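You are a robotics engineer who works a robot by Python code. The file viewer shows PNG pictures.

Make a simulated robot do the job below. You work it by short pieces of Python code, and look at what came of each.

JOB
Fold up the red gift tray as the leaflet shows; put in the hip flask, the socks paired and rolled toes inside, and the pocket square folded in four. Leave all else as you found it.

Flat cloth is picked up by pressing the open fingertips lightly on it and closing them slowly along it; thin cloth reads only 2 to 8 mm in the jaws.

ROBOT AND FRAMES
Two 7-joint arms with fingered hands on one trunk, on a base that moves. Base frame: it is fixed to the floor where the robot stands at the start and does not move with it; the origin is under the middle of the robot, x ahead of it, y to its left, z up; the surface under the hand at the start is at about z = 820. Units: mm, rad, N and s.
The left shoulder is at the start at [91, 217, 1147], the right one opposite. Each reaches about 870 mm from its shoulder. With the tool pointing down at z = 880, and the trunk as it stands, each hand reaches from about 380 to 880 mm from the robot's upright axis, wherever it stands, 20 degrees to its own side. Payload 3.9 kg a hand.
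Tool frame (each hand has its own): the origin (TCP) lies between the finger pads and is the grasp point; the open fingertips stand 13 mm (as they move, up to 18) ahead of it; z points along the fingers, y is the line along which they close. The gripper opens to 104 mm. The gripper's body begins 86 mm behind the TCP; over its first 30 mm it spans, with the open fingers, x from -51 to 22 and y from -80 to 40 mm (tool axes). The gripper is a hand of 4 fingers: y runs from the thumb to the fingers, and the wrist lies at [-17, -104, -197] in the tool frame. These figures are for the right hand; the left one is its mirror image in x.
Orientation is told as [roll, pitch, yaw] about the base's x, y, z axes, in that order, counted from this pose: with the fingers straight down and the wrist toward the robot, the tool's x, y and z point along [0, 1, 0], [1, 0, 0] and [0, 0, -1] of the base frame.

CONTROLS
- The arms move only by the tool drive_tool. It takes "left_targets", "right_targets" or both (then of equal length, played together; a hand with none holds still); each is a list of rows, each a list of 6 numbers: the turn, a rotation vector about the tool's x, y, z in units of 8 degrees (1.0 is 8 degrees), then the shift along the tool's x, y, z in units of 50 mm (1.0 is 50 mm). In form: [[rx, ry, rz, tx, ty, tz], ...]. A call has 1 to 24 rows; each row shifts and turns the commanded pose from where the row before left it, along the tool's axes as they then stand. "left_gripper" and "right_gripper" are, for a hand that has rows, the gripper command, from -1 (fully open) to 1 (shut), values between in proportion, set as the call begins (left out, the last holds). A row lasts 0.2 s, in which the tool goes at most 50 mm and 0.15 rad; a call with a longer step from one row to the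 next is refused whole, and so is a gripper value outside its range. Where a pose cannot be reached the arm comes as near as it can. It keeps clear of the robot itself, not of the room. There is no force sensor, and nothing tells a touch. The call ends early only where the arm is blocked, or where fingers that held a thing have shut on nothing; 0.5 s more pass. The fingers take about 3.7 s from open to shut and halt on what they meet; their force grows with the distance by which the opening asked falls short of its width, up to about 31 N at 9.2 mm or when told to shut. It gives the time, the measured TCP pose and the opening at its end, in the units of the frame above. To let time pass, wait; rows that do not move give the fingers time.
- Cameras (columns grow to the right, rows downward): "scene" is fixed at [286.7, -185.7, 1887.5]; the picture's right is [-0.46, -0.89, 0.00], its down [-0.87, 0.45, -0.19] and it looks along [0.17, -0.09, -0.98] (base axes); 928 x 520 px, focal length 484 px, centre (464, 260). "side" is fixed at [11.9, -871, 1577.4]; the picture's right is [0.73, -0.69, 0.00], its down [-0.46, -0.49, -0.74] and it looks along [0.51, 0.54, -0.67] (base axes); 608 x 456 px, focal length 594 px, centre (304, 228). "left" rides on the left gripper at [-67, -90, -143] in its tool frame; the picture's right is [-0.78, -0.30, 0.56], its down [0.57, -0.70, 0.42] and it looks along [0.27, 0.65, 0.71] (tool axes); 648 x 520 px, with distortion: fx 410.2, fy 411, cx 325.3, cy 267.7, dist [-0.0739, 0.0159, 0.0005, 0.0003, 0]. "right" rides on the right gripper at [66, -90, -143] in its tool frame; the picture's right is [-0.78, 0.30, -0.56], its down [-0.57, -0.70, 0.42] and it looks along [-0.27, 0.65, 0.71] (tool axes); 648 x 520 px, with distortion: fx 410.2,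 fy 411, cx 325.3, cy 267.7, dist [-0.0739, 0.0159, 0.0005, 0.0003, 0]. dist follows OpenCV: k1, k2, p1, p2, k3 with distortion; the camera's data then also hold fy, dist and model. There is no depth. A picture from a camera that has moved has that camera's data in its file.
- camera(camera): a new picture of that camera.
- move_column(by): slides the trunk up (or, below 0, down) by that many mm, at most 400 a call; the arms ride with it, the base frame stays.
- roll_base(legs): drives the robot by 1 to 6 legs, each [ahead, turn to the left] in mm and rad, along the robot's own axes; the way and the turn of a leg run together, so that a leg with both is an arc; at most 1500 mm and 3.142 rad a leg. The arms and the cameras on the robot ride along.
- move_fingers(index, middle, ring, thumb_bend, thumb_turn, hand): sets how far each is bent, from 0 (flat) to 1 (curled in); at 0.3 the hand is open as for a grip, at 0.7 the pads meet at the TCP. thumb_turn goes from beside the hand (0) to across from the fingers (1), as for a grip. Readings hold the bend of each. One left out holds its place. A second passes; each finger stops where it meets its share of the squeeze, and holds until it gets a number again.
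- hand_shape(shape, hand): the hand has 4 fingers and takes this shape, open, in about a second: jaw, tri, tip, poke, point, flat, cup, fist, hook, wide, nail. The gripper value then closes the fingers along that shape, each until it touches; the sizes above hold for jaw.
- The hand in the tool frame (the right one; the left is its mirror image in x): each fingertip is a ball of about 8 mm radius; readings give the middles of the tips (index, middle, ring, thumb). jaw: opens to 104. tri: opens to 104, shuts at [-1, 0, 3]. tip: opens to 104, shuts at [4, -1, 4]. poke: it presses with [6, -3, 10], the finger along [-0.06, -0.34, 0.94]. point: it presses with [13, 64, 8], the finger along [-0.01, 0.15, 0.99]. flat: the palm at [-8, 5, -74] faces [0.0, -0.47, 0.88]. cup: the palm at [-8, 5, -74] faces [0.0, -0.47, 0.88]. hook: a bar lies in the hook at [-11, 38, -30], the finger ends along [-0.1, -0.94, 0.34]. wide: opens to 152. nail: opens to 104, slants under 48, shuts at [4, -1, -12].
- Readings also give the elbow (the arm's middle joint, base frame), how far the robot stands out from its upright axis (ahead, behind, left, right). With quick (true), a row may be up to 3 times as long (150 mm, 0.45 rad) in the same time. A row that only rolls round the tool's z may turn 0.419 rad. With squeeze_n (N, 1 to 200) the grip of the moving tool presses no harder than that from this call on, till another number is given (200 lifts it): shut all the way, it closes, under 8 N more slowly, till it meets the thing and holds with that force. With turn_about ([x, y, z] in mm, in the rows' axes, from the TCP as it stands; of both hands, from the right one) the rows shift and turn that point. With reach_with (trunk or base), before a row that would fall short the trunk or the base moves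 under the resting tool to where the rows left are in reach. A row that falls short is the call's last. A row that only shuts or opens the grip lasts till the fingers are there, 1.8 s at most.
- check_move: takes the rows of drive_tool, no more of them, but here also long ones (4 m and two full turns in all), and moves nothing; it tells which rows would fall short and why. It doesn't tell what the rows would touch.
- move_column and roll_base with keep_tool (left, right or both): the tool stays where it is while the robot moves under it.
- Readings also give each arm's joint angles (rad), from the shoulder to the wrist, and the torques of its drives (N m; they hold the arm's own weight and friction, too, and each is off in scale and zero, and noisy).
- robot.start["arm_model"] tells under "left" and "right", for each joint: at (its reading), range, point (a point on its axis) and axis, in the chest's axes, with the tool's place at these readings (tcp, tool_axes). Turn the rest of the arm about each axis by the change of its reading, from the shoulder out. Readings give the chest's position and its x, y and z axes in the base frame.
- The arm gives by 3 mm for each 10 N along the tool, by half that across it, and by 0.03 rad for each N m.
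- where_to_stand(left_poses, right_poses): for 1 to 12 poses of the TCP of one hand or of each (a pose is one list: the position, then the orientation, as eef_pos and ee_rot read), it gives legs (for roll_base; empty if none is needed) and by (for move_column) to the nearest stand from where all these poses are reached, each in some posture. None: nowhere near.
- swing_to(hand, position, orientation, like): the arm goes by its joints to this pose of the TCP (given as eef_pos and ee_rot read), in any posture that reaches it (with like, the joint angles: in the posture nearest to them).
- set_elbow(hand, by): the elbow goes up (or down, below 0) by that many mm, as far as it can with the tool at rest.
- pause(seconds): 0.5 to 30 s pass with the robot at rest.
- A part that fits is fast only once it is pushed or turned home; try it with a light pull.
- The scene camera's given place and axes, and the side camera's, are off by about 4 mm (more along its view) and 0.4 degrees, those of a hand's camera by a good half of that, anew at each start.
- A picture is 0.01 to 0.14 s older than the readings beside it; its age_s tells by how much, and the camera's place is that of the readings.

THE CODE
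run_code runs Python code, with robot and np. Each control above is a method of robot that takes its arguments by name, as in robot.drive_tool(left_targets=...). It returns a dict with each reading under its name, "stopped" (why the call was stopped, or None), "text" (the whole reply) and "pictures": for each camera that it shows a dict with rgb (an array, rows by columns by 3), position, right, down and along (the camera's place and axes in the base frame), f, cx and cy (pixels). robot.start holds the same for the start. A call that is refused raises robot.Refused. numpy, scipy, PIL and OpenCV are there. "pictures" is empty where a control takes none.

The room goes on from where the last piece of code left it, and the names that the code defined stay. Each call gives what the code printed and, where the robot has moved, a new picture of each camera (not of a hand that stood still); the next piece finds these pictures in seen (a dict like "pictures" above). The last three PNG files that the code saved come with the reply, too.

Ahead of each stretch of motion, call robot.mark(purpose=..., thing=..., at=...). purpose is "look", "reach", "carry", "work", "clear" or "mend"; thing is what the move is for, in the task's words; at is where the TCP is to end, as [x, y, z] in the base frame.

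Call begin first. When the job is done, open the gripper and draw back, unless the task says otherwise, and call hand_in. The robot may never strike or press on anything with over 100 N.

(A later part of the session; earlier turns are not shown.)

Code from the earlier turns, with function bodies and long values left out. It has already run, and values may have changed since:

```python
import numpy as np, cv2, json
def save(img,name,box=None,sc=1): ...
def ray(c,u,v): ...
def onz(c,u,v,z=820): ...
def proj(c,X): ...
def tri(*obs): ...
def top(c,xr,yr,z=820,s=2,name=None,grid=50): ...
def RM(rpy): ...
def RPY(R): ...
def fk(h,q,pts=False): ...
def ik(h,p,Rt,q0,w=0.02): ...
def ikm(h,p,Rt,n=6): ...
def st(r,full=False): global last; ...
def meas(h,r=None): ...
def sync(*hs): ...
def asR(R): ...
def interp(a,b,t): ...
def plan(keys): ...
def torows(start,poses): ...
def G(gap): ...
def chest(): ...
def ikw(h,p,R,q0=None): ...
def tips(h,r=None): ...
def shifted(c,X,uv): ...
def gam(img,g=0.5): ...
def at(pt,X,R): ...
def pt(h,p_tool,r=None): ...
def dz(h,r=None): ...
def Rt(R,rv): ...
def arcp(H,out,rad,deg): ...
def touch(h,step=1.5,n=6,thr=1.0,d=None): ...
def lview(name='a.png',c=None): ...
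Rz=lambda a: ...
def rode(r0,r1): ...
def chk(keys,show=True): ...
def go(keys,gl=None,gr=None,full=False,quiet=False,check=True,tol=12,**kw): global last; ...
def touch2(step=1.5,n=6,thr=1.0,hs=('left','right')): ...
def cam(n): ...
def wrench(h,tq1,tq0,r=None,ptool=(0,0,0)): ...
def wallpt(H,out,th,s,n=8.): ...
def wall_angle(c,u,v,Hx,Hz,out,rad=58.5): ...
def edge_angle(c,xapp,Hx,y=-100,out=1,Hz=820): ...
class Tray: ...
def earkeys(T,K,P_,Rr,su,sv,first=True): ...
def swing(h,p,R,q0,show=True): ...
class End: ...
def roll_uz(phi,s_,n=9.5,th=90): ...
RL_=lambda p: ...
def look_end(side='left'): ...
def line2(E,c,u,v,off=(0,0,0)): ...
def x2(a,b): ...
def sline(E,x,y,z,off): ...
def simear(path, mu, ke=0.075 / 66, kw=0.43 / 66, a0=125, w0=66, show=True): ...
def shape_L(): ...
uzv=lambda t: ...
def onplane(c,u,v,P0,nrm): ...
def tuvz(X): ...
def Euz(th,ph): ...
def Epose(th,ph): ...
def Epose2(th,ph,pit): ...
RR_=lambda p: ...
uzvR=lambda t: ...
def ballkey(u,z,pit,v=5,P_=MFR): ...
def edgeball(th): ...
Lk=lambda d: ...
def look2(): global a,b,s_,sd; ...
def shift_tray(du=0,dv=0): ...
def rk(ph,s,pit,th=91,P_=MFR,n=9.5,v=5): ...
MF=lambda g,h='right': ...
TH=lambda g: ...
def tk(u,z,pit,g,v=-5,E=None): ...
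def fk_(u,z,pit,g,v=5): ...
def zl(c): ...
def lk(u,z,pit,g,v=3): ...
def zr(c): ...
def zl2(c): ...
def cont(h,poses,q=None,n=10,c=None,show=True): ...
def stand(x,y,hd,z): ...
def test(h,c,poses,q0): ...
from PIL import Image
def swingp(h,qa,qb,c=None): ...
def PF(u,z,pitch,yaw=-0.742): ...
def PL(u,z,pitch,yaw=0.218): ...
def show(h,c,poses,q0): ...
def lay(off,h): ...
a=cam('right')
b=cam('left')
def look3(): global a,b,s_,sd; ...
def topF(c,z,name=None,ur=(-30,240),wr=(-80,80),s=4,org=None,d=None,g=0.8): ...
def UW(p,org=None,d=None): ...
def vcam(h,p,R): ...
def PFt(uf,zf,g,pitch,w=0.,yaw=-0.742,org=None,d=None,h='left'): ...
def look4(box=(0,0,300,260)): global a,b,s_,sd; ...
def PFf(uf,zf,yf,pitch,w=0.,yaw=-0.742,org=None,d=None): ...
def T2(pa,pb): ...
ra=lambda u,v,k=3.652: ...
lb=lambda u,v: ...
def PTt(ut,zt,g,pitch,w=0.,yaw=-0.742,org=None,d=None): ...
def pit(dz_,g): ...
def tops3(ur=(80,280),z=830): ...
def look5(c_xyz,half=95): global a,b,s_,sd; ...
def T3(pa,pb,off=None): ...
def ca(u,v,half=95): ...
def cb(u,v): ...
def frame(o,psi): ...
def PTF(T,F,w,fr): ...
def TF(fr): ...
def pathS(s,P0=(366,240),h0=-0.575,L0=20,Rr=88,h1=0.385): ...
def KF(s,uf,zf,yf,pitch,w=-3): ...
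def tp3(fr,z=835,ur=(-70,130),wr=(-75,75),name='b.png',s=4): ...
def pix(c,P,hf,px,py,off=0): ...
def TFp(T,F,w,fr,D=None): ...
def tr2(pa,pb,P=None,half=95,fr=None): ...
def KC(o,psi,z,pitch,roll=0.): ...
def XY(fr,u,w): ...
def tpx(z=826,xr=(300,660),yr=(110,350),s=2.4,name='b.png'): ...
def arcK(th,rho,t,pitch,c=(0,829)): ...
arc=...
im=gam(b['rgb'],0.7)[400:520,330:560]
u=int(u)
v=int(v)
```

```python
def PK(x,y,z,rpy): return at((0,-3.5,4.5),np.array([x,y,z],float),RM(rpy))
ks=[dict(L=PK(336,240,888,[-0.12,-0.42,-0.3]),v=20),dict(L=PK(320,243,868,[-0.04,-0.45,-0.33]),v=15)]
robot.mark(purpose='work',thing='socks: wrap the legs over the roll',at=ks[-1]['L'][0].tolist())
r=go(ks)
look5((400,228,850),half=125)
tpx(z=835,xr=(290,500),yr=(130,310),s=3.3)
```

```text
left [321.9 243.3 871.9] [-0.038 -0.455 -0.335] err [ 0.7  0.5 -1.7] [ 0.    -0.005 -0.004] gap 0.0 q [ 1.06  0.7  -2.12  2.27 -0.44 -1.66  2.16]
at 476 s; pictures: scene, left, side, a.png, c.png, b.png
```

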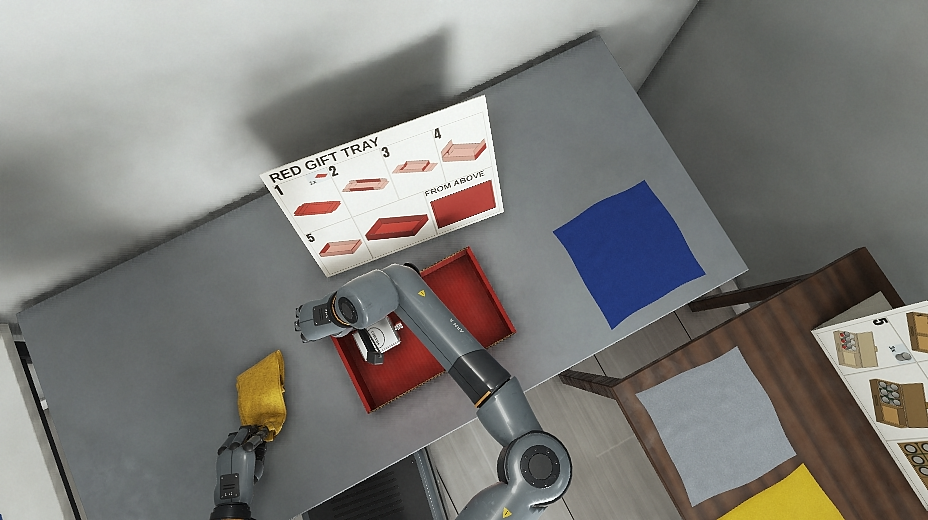

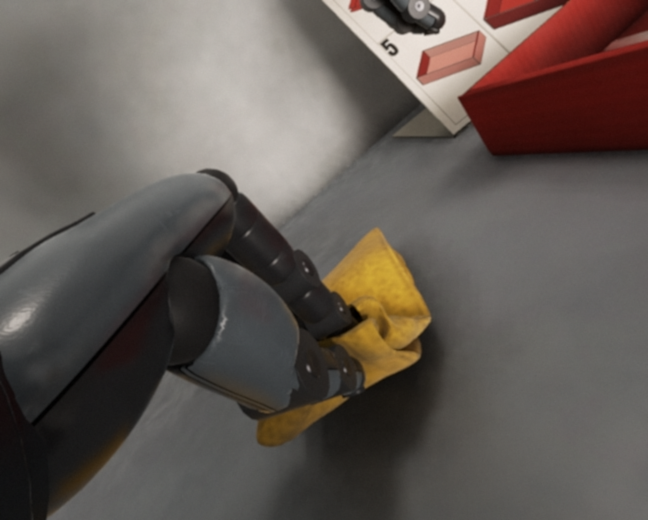

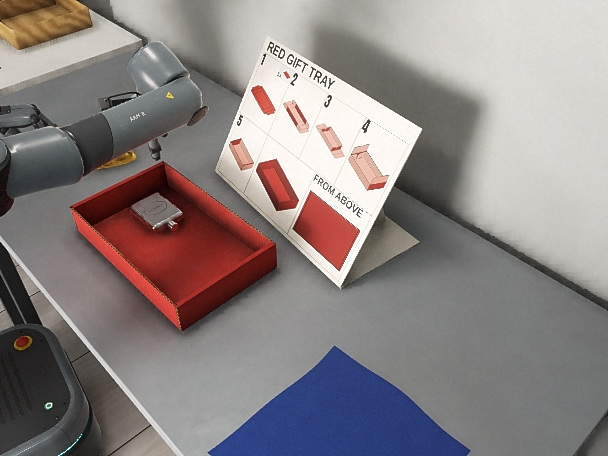

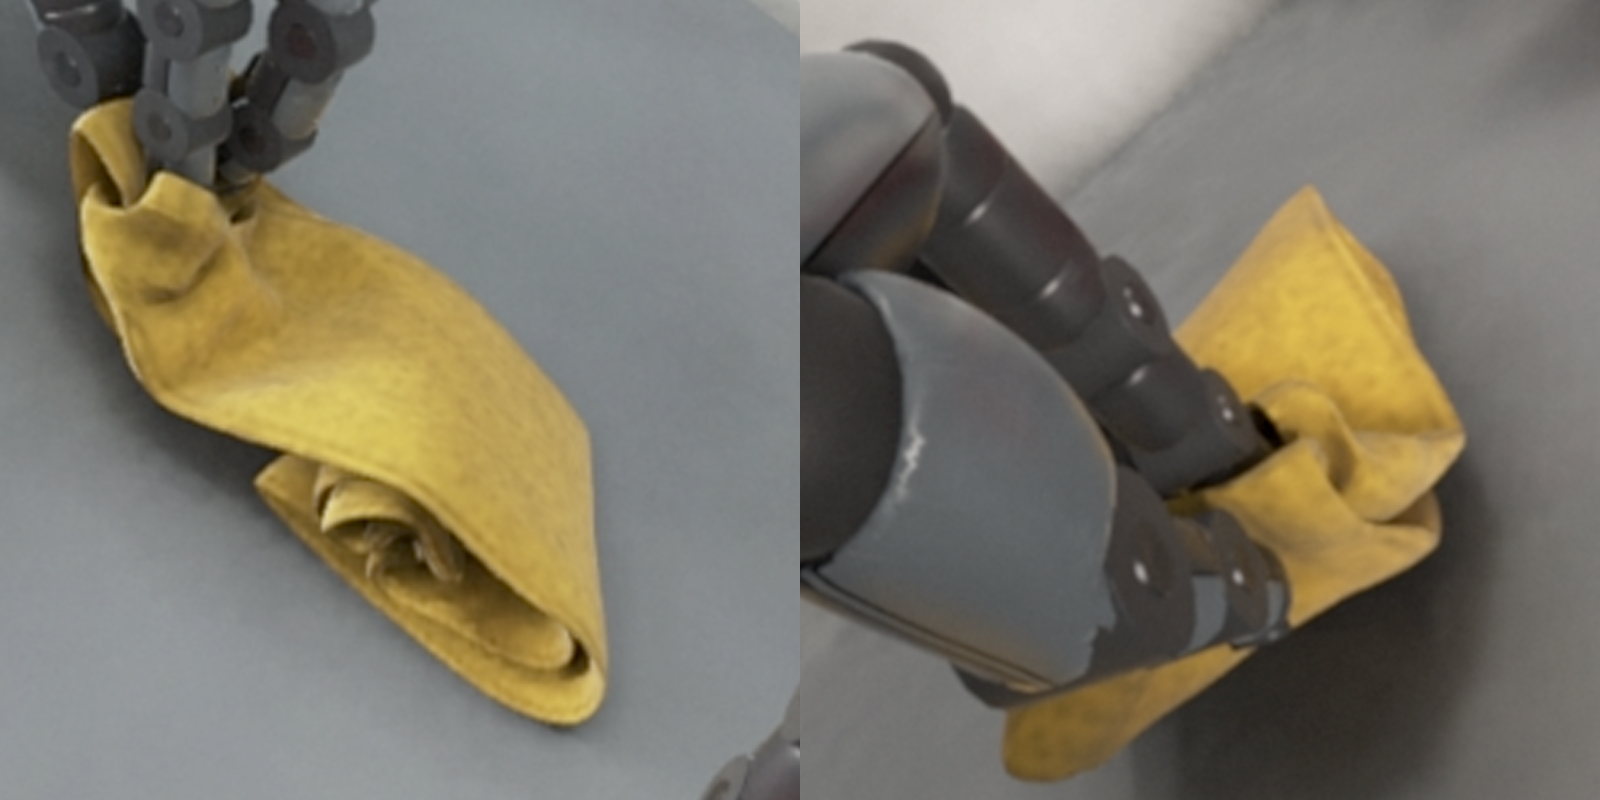

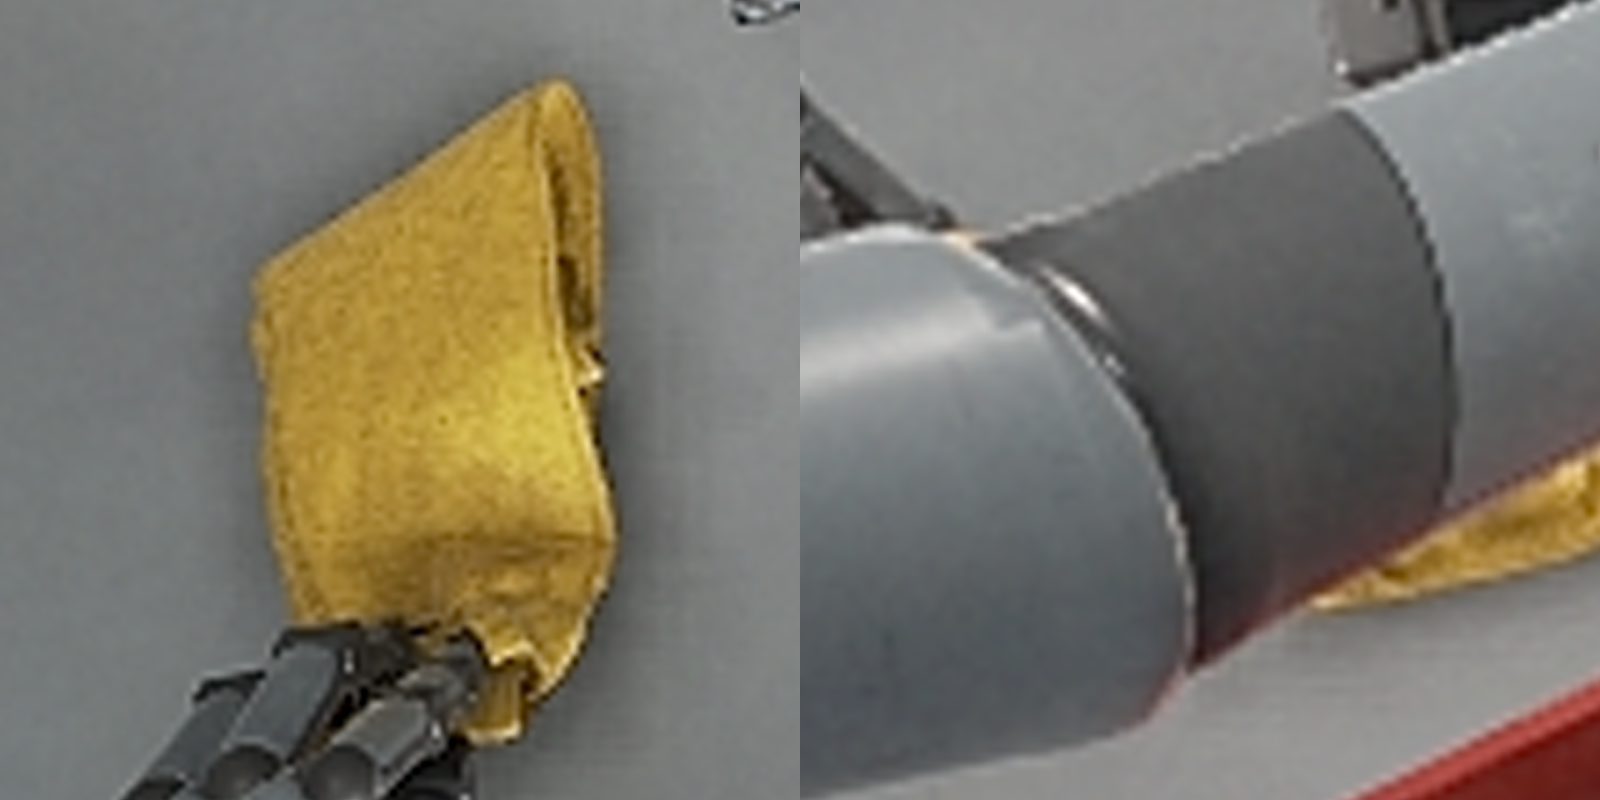

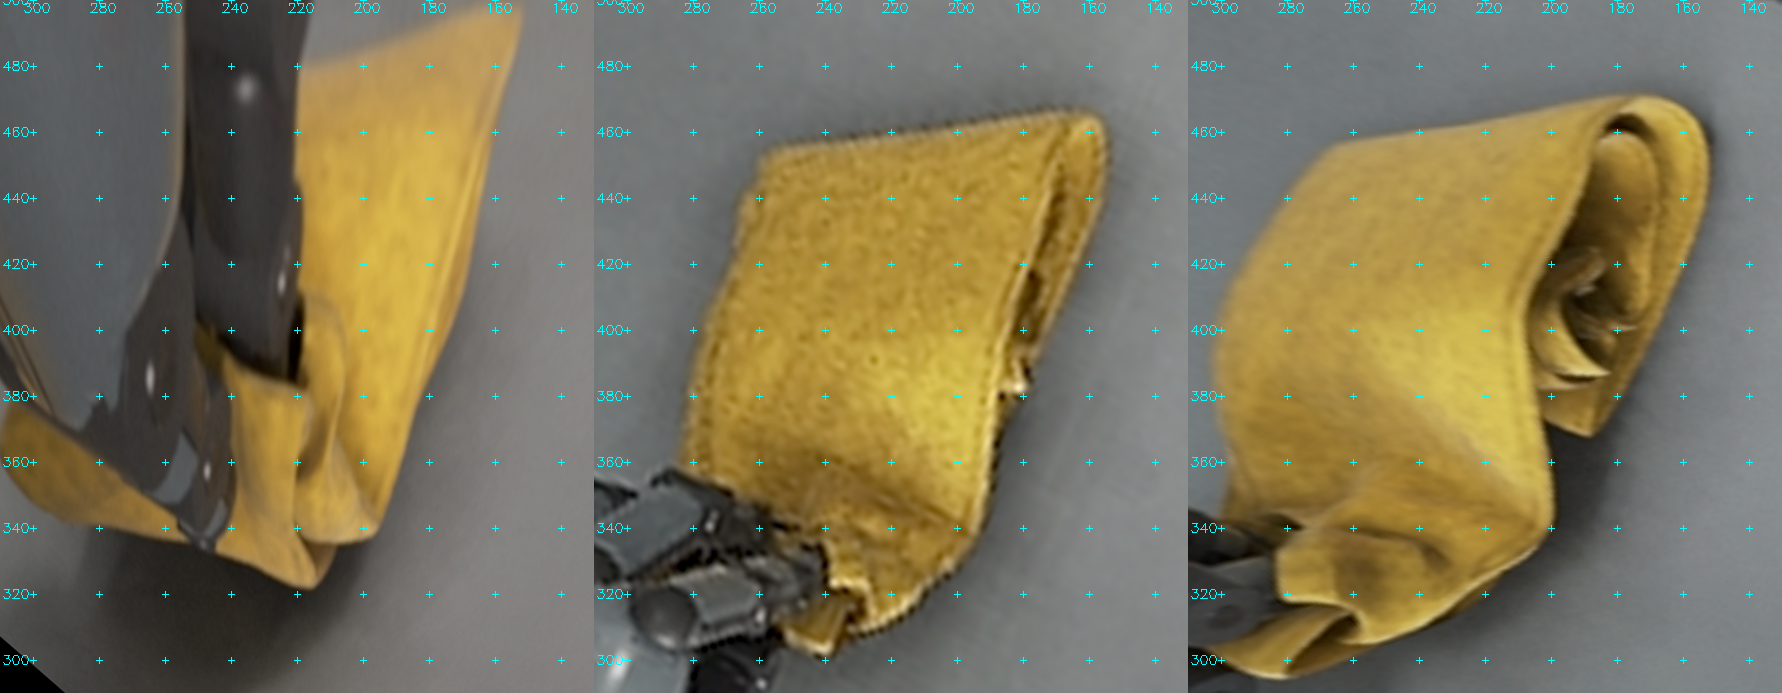

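```python
fg=frame((322,243),-0.33); print(TF(fg))
ks=[dict(L=PFt(12,866,2,-0.5,0,**fg),n=3),dict(L=PFt(12,868,24,-0.5,0,**fg),n=4),dict(L=PFt(12,892,34,-0.35,0,**fg),n=2)]
robot.mark(purpose='clear',thing='socks: let go of the cuffs',at=ks[-1]['L'][0].tolist())
r=go(ks,gl=G(34)); print(TF(fg))
look5((370,232,845),half=125)
tpx(z=830,xr=(260,490),yr=(130,310),s=3.3)
```

```text
[[ 5.800e+00 -7.000e+00  8.699e+02]
 [ 6.400e+00  1.120e+01  8.692e+02]
 [ 1.300e+00  2.860e+01  8.698e+02]
 [-1.040e+01  1.000e-01  8.632e+02]]
left [310.9 247.7 886.4] [ 0.002 -0.354 -0.339] err [ 0.2  0.8 -1.3] [ 0.    -0.004 -0.008] gap 32.8 q [ 1.08  0.72 -2.06  2.37 -0.3  -1.69  2.08]
[[ 1.300e+01 -8.100e+00  8.908e+02]
 [ 1.310e+01  1.120e+01  8.908e+02]
 [ 1.230e+01  3.300e+01  8.944e+02]
 [-3.500e+01  8.000e-01  8.749e+02]]
at 479 s; pictures: scene, left, side, a.png, c.png, b.png
```

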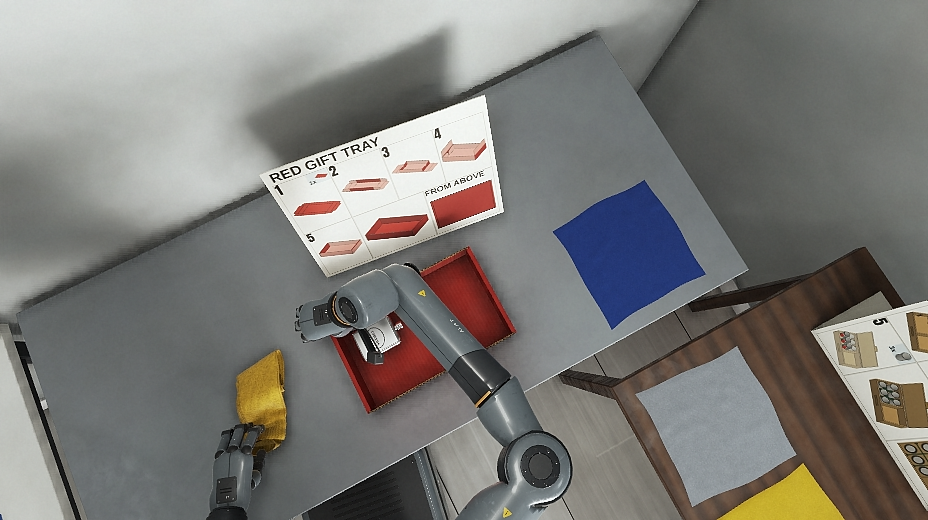

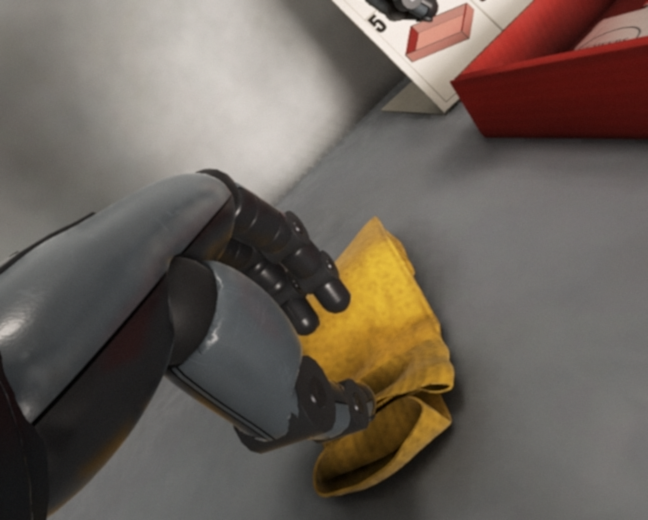

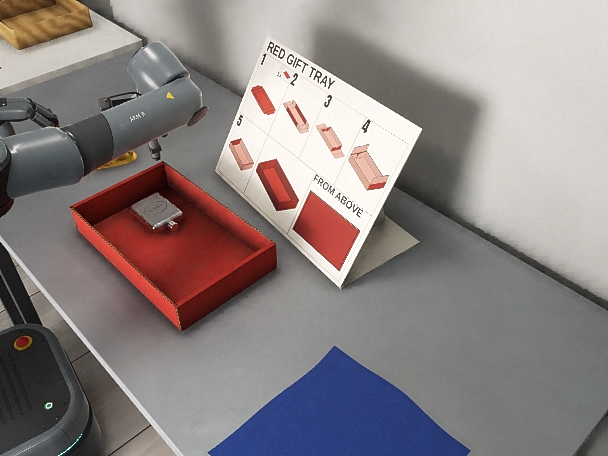

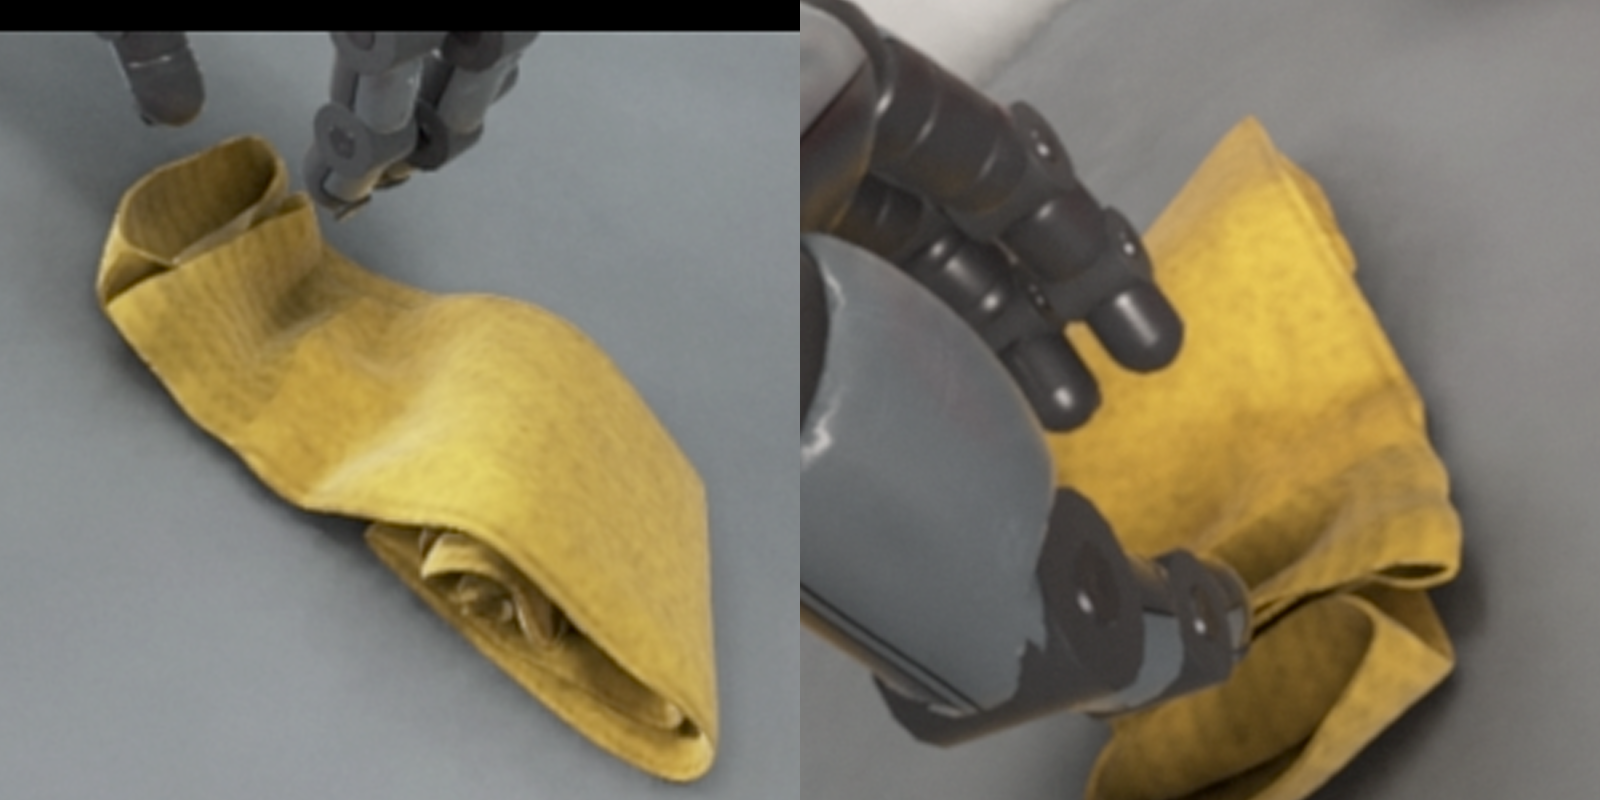

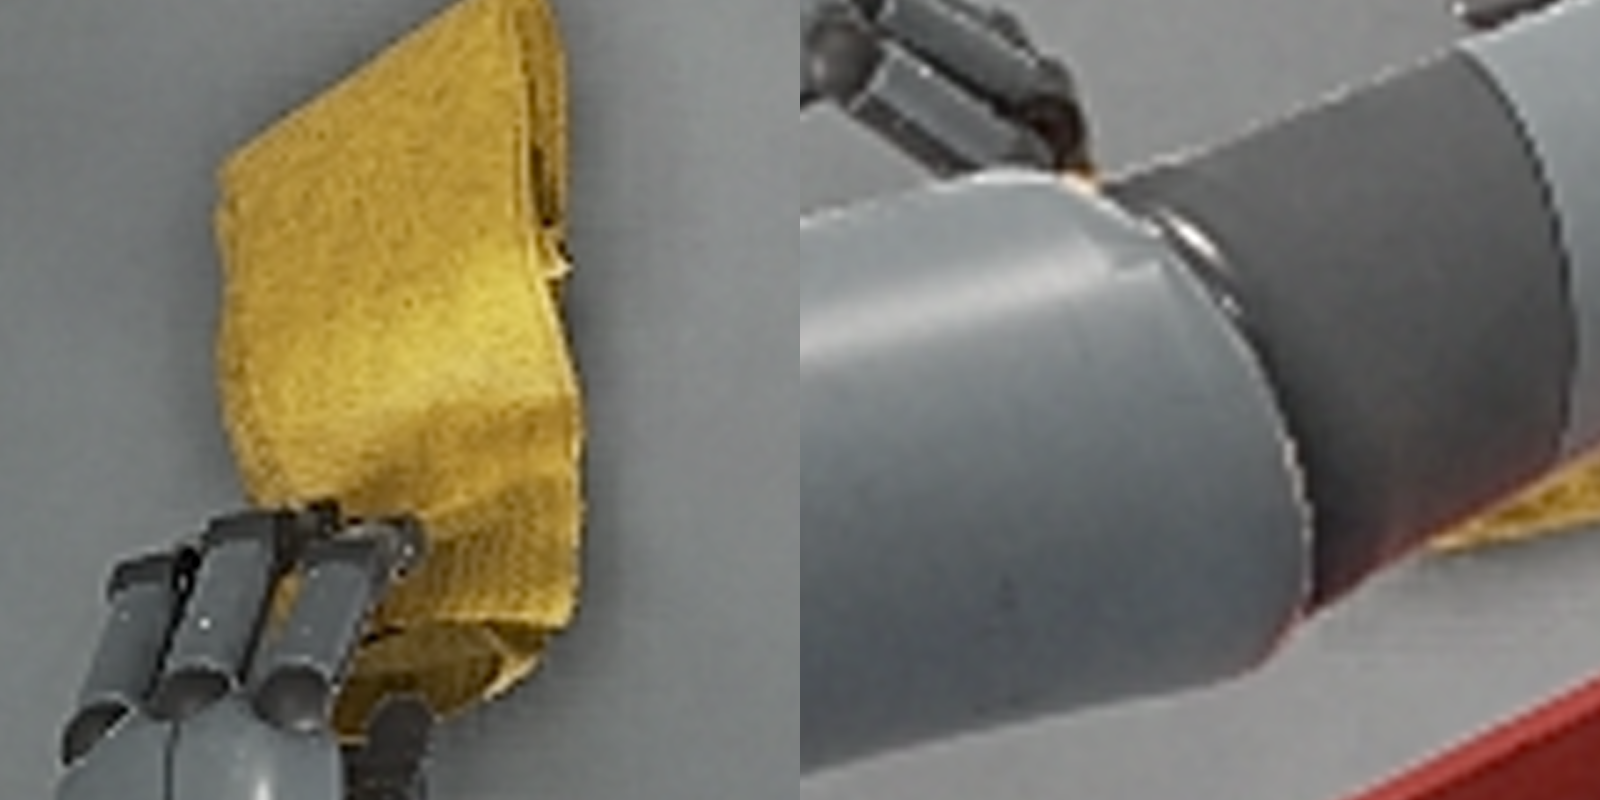

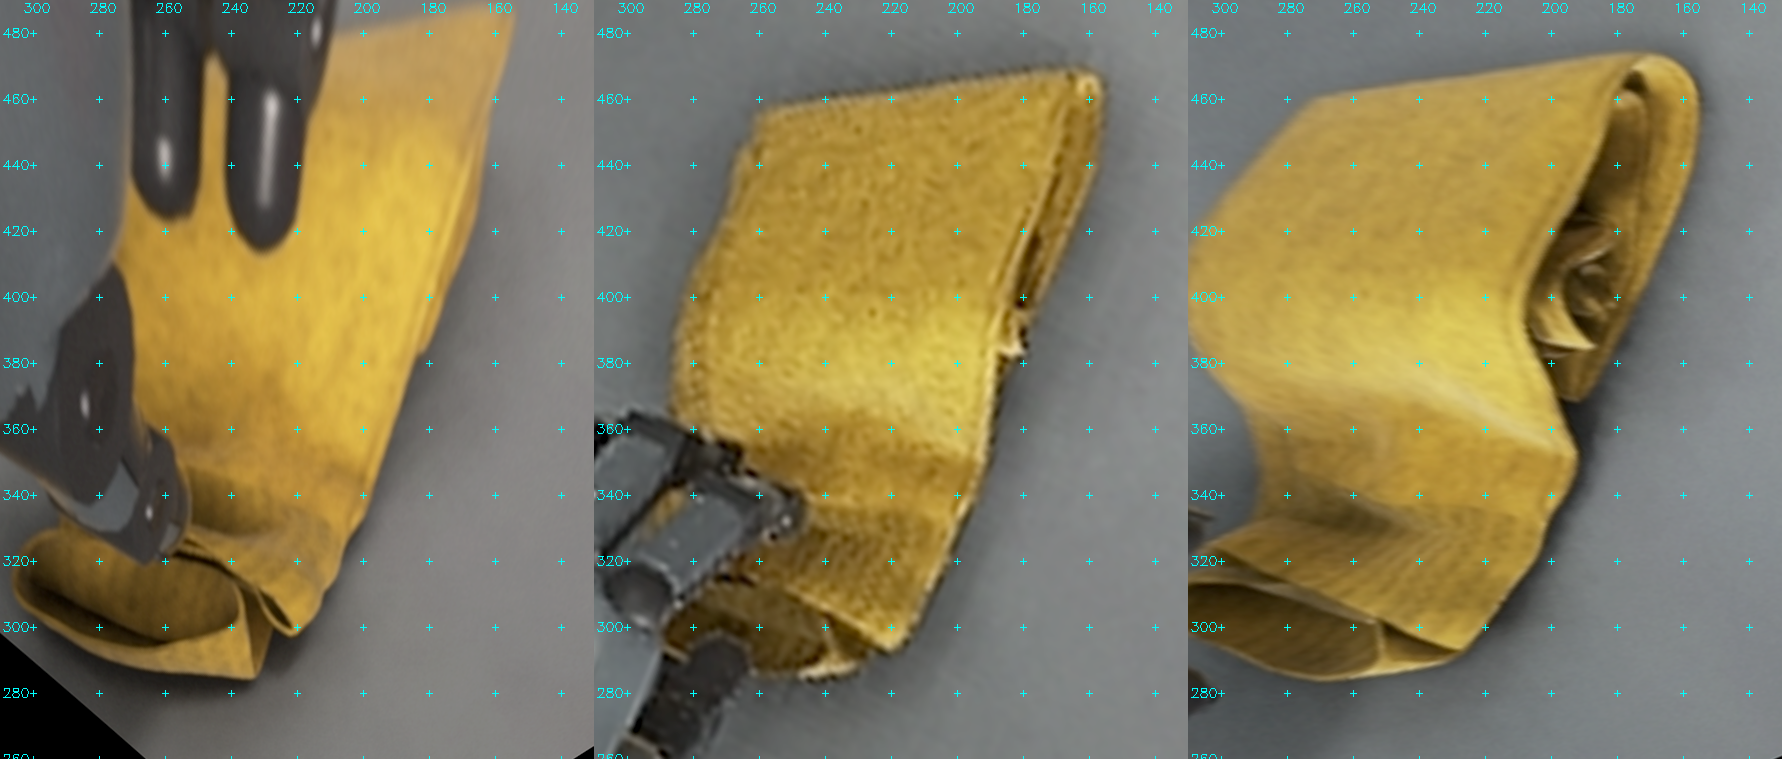

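```python
fh=frame((418,217),-0.10)
K1=at((0,-1,3.6),np.array([362,233,893.]),RM([0,-0.22,-0.22]))
K2=at((0,-1,3.6),np.array([412,219,884.]),RM([0,-0.1,-0.12]))
K3=TFp((-51,852),(49,859),0,fh,100)
K4=TFp((-51,836),(49,843),0,fh,100)
robot.mark(purpose='reach',thing='rolled socks',at=K4[0].tolist())
r=go([dict(L=K1,n=3),dict(L=K2,n=4),dict(L=K3,n=3),dict(L=K4,n=2)],gl=G(84)); print(TF(fh))
look5((410,222,845),half=125)
```

```text
left [418.5 218.2 842. ] [ 0.002 -0.084 -0.103] err [ 0.9  1.2 -1.2] [ 0.002 -0.002 -0.003] gap 86.1 q [ 1.09  0.66 -1.75  2.05  0.25 -1.45  2.  ]
[[ 50.5  -9.8 842.6]
 [ 50.1  12.  842.8]
 [ 50.3  35.8 846.5]
 [-50.2   1.7 834.9]]
at 482 s; pictures: scene, left, side, a.png, c.png
```

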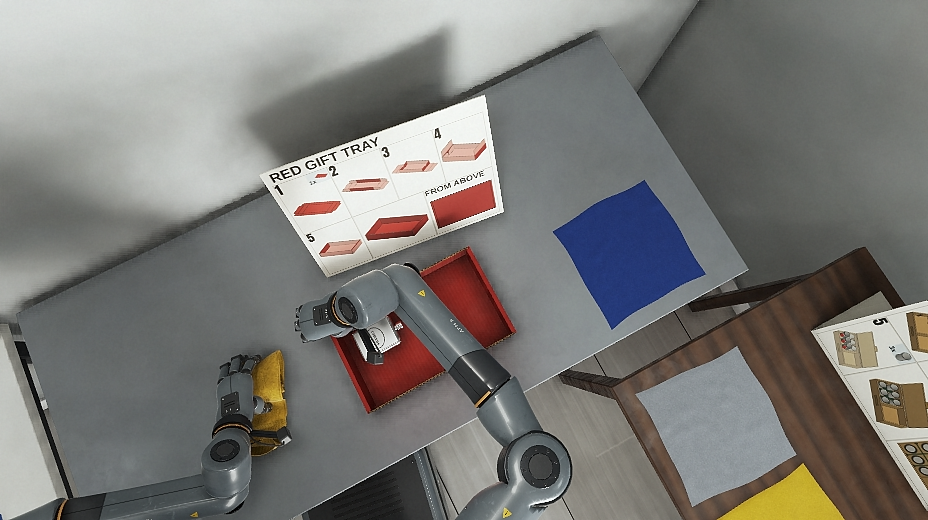

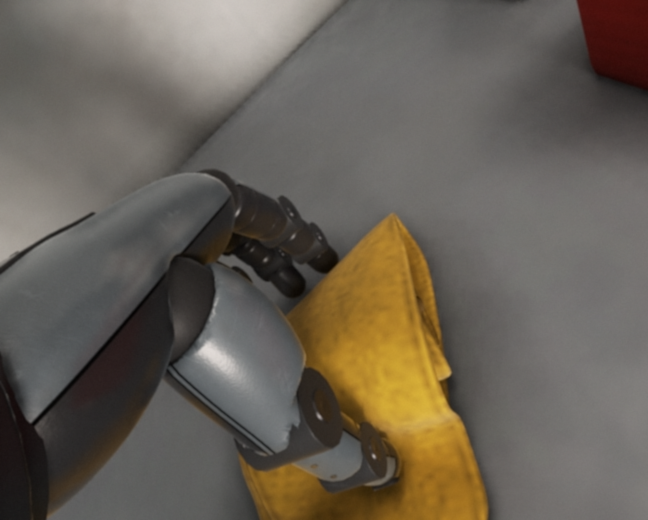

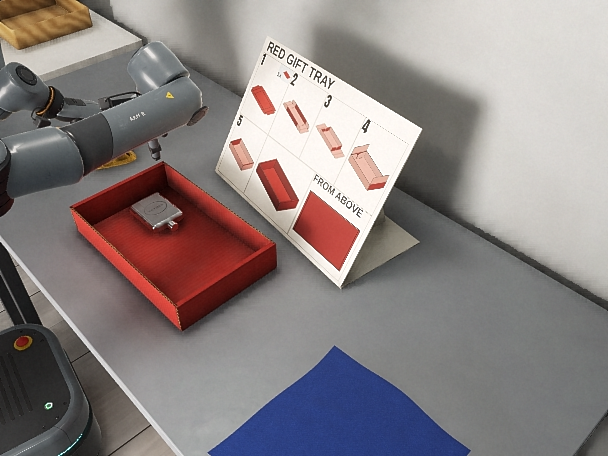

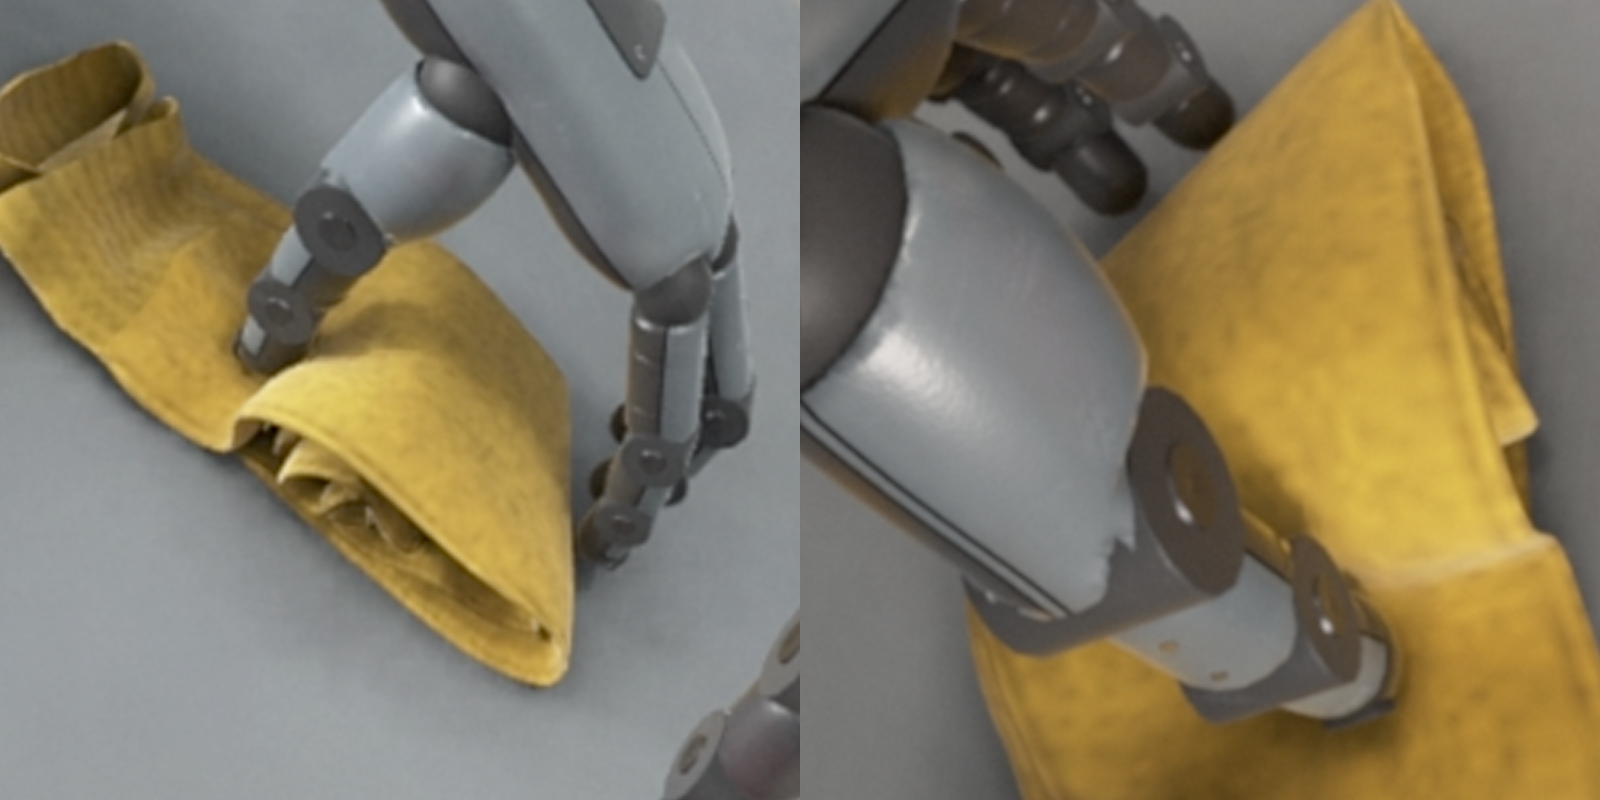

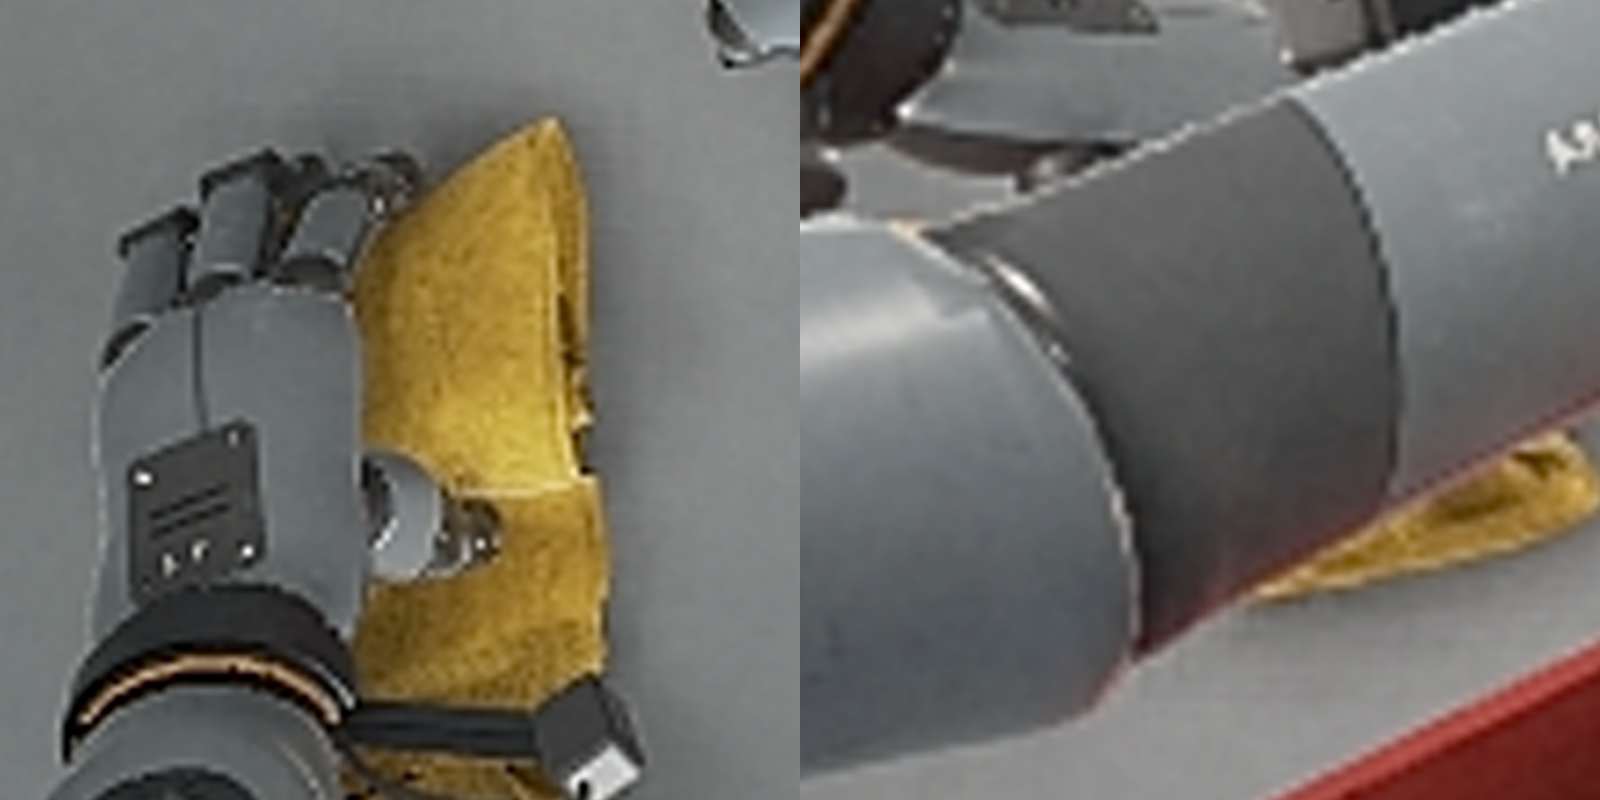

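```python
robot.mark(purpose='carry',thing='rolled socks: grip them',at=PTt(-37,838,12,-0.07,0,**fh)[0].tolist())
ks=[dict(L=PTt(-50,836.5,84,-0.04,0,**fh),n=1),dict(L=PTt(-47,837,50,-0.055,0,**fh),n=6),dict(L=PTt(-37,838,12,-0.07,0,**fh),n=7),dict(L=PTt(-37,838,12,-0.07,0,**fh),n=1)]
r=go(ks,gl=1.0,squeeze_n=8,full=True); print(TF(fh))
look5((400,222,845),half=125)
```

```text
left [396.7 220.3 841.5] [ 0.004 -0.072 -0.105] err [ 0.8  1.1 -0.5] [ 0.004 -0.002 -0.005] gap 6.7 q [ 1.07  0.65 -1.75  2.1   0.23 -1.5   2.01]
    bend [0.69, 0.7, 0.71, 0.6, 1.0] tips [[-7.0, 6.5, 4.3], [10.4, 6.1, 5.1], [30.3, 2.4, 1.6], [0.6, -24.1, 3.1]] tq [14.68, 0.96, 6.89, 3.39, -1.18, -0.36, 0.29]
[[-14.8  -5.9 837.7]
 [-15.   11.6 836.9]
 [-18.8  31.5 840.2]
 [-45.3   1.9 836.7]]
at 486 s; pictures: scene, left, side, a.png, c.png
```

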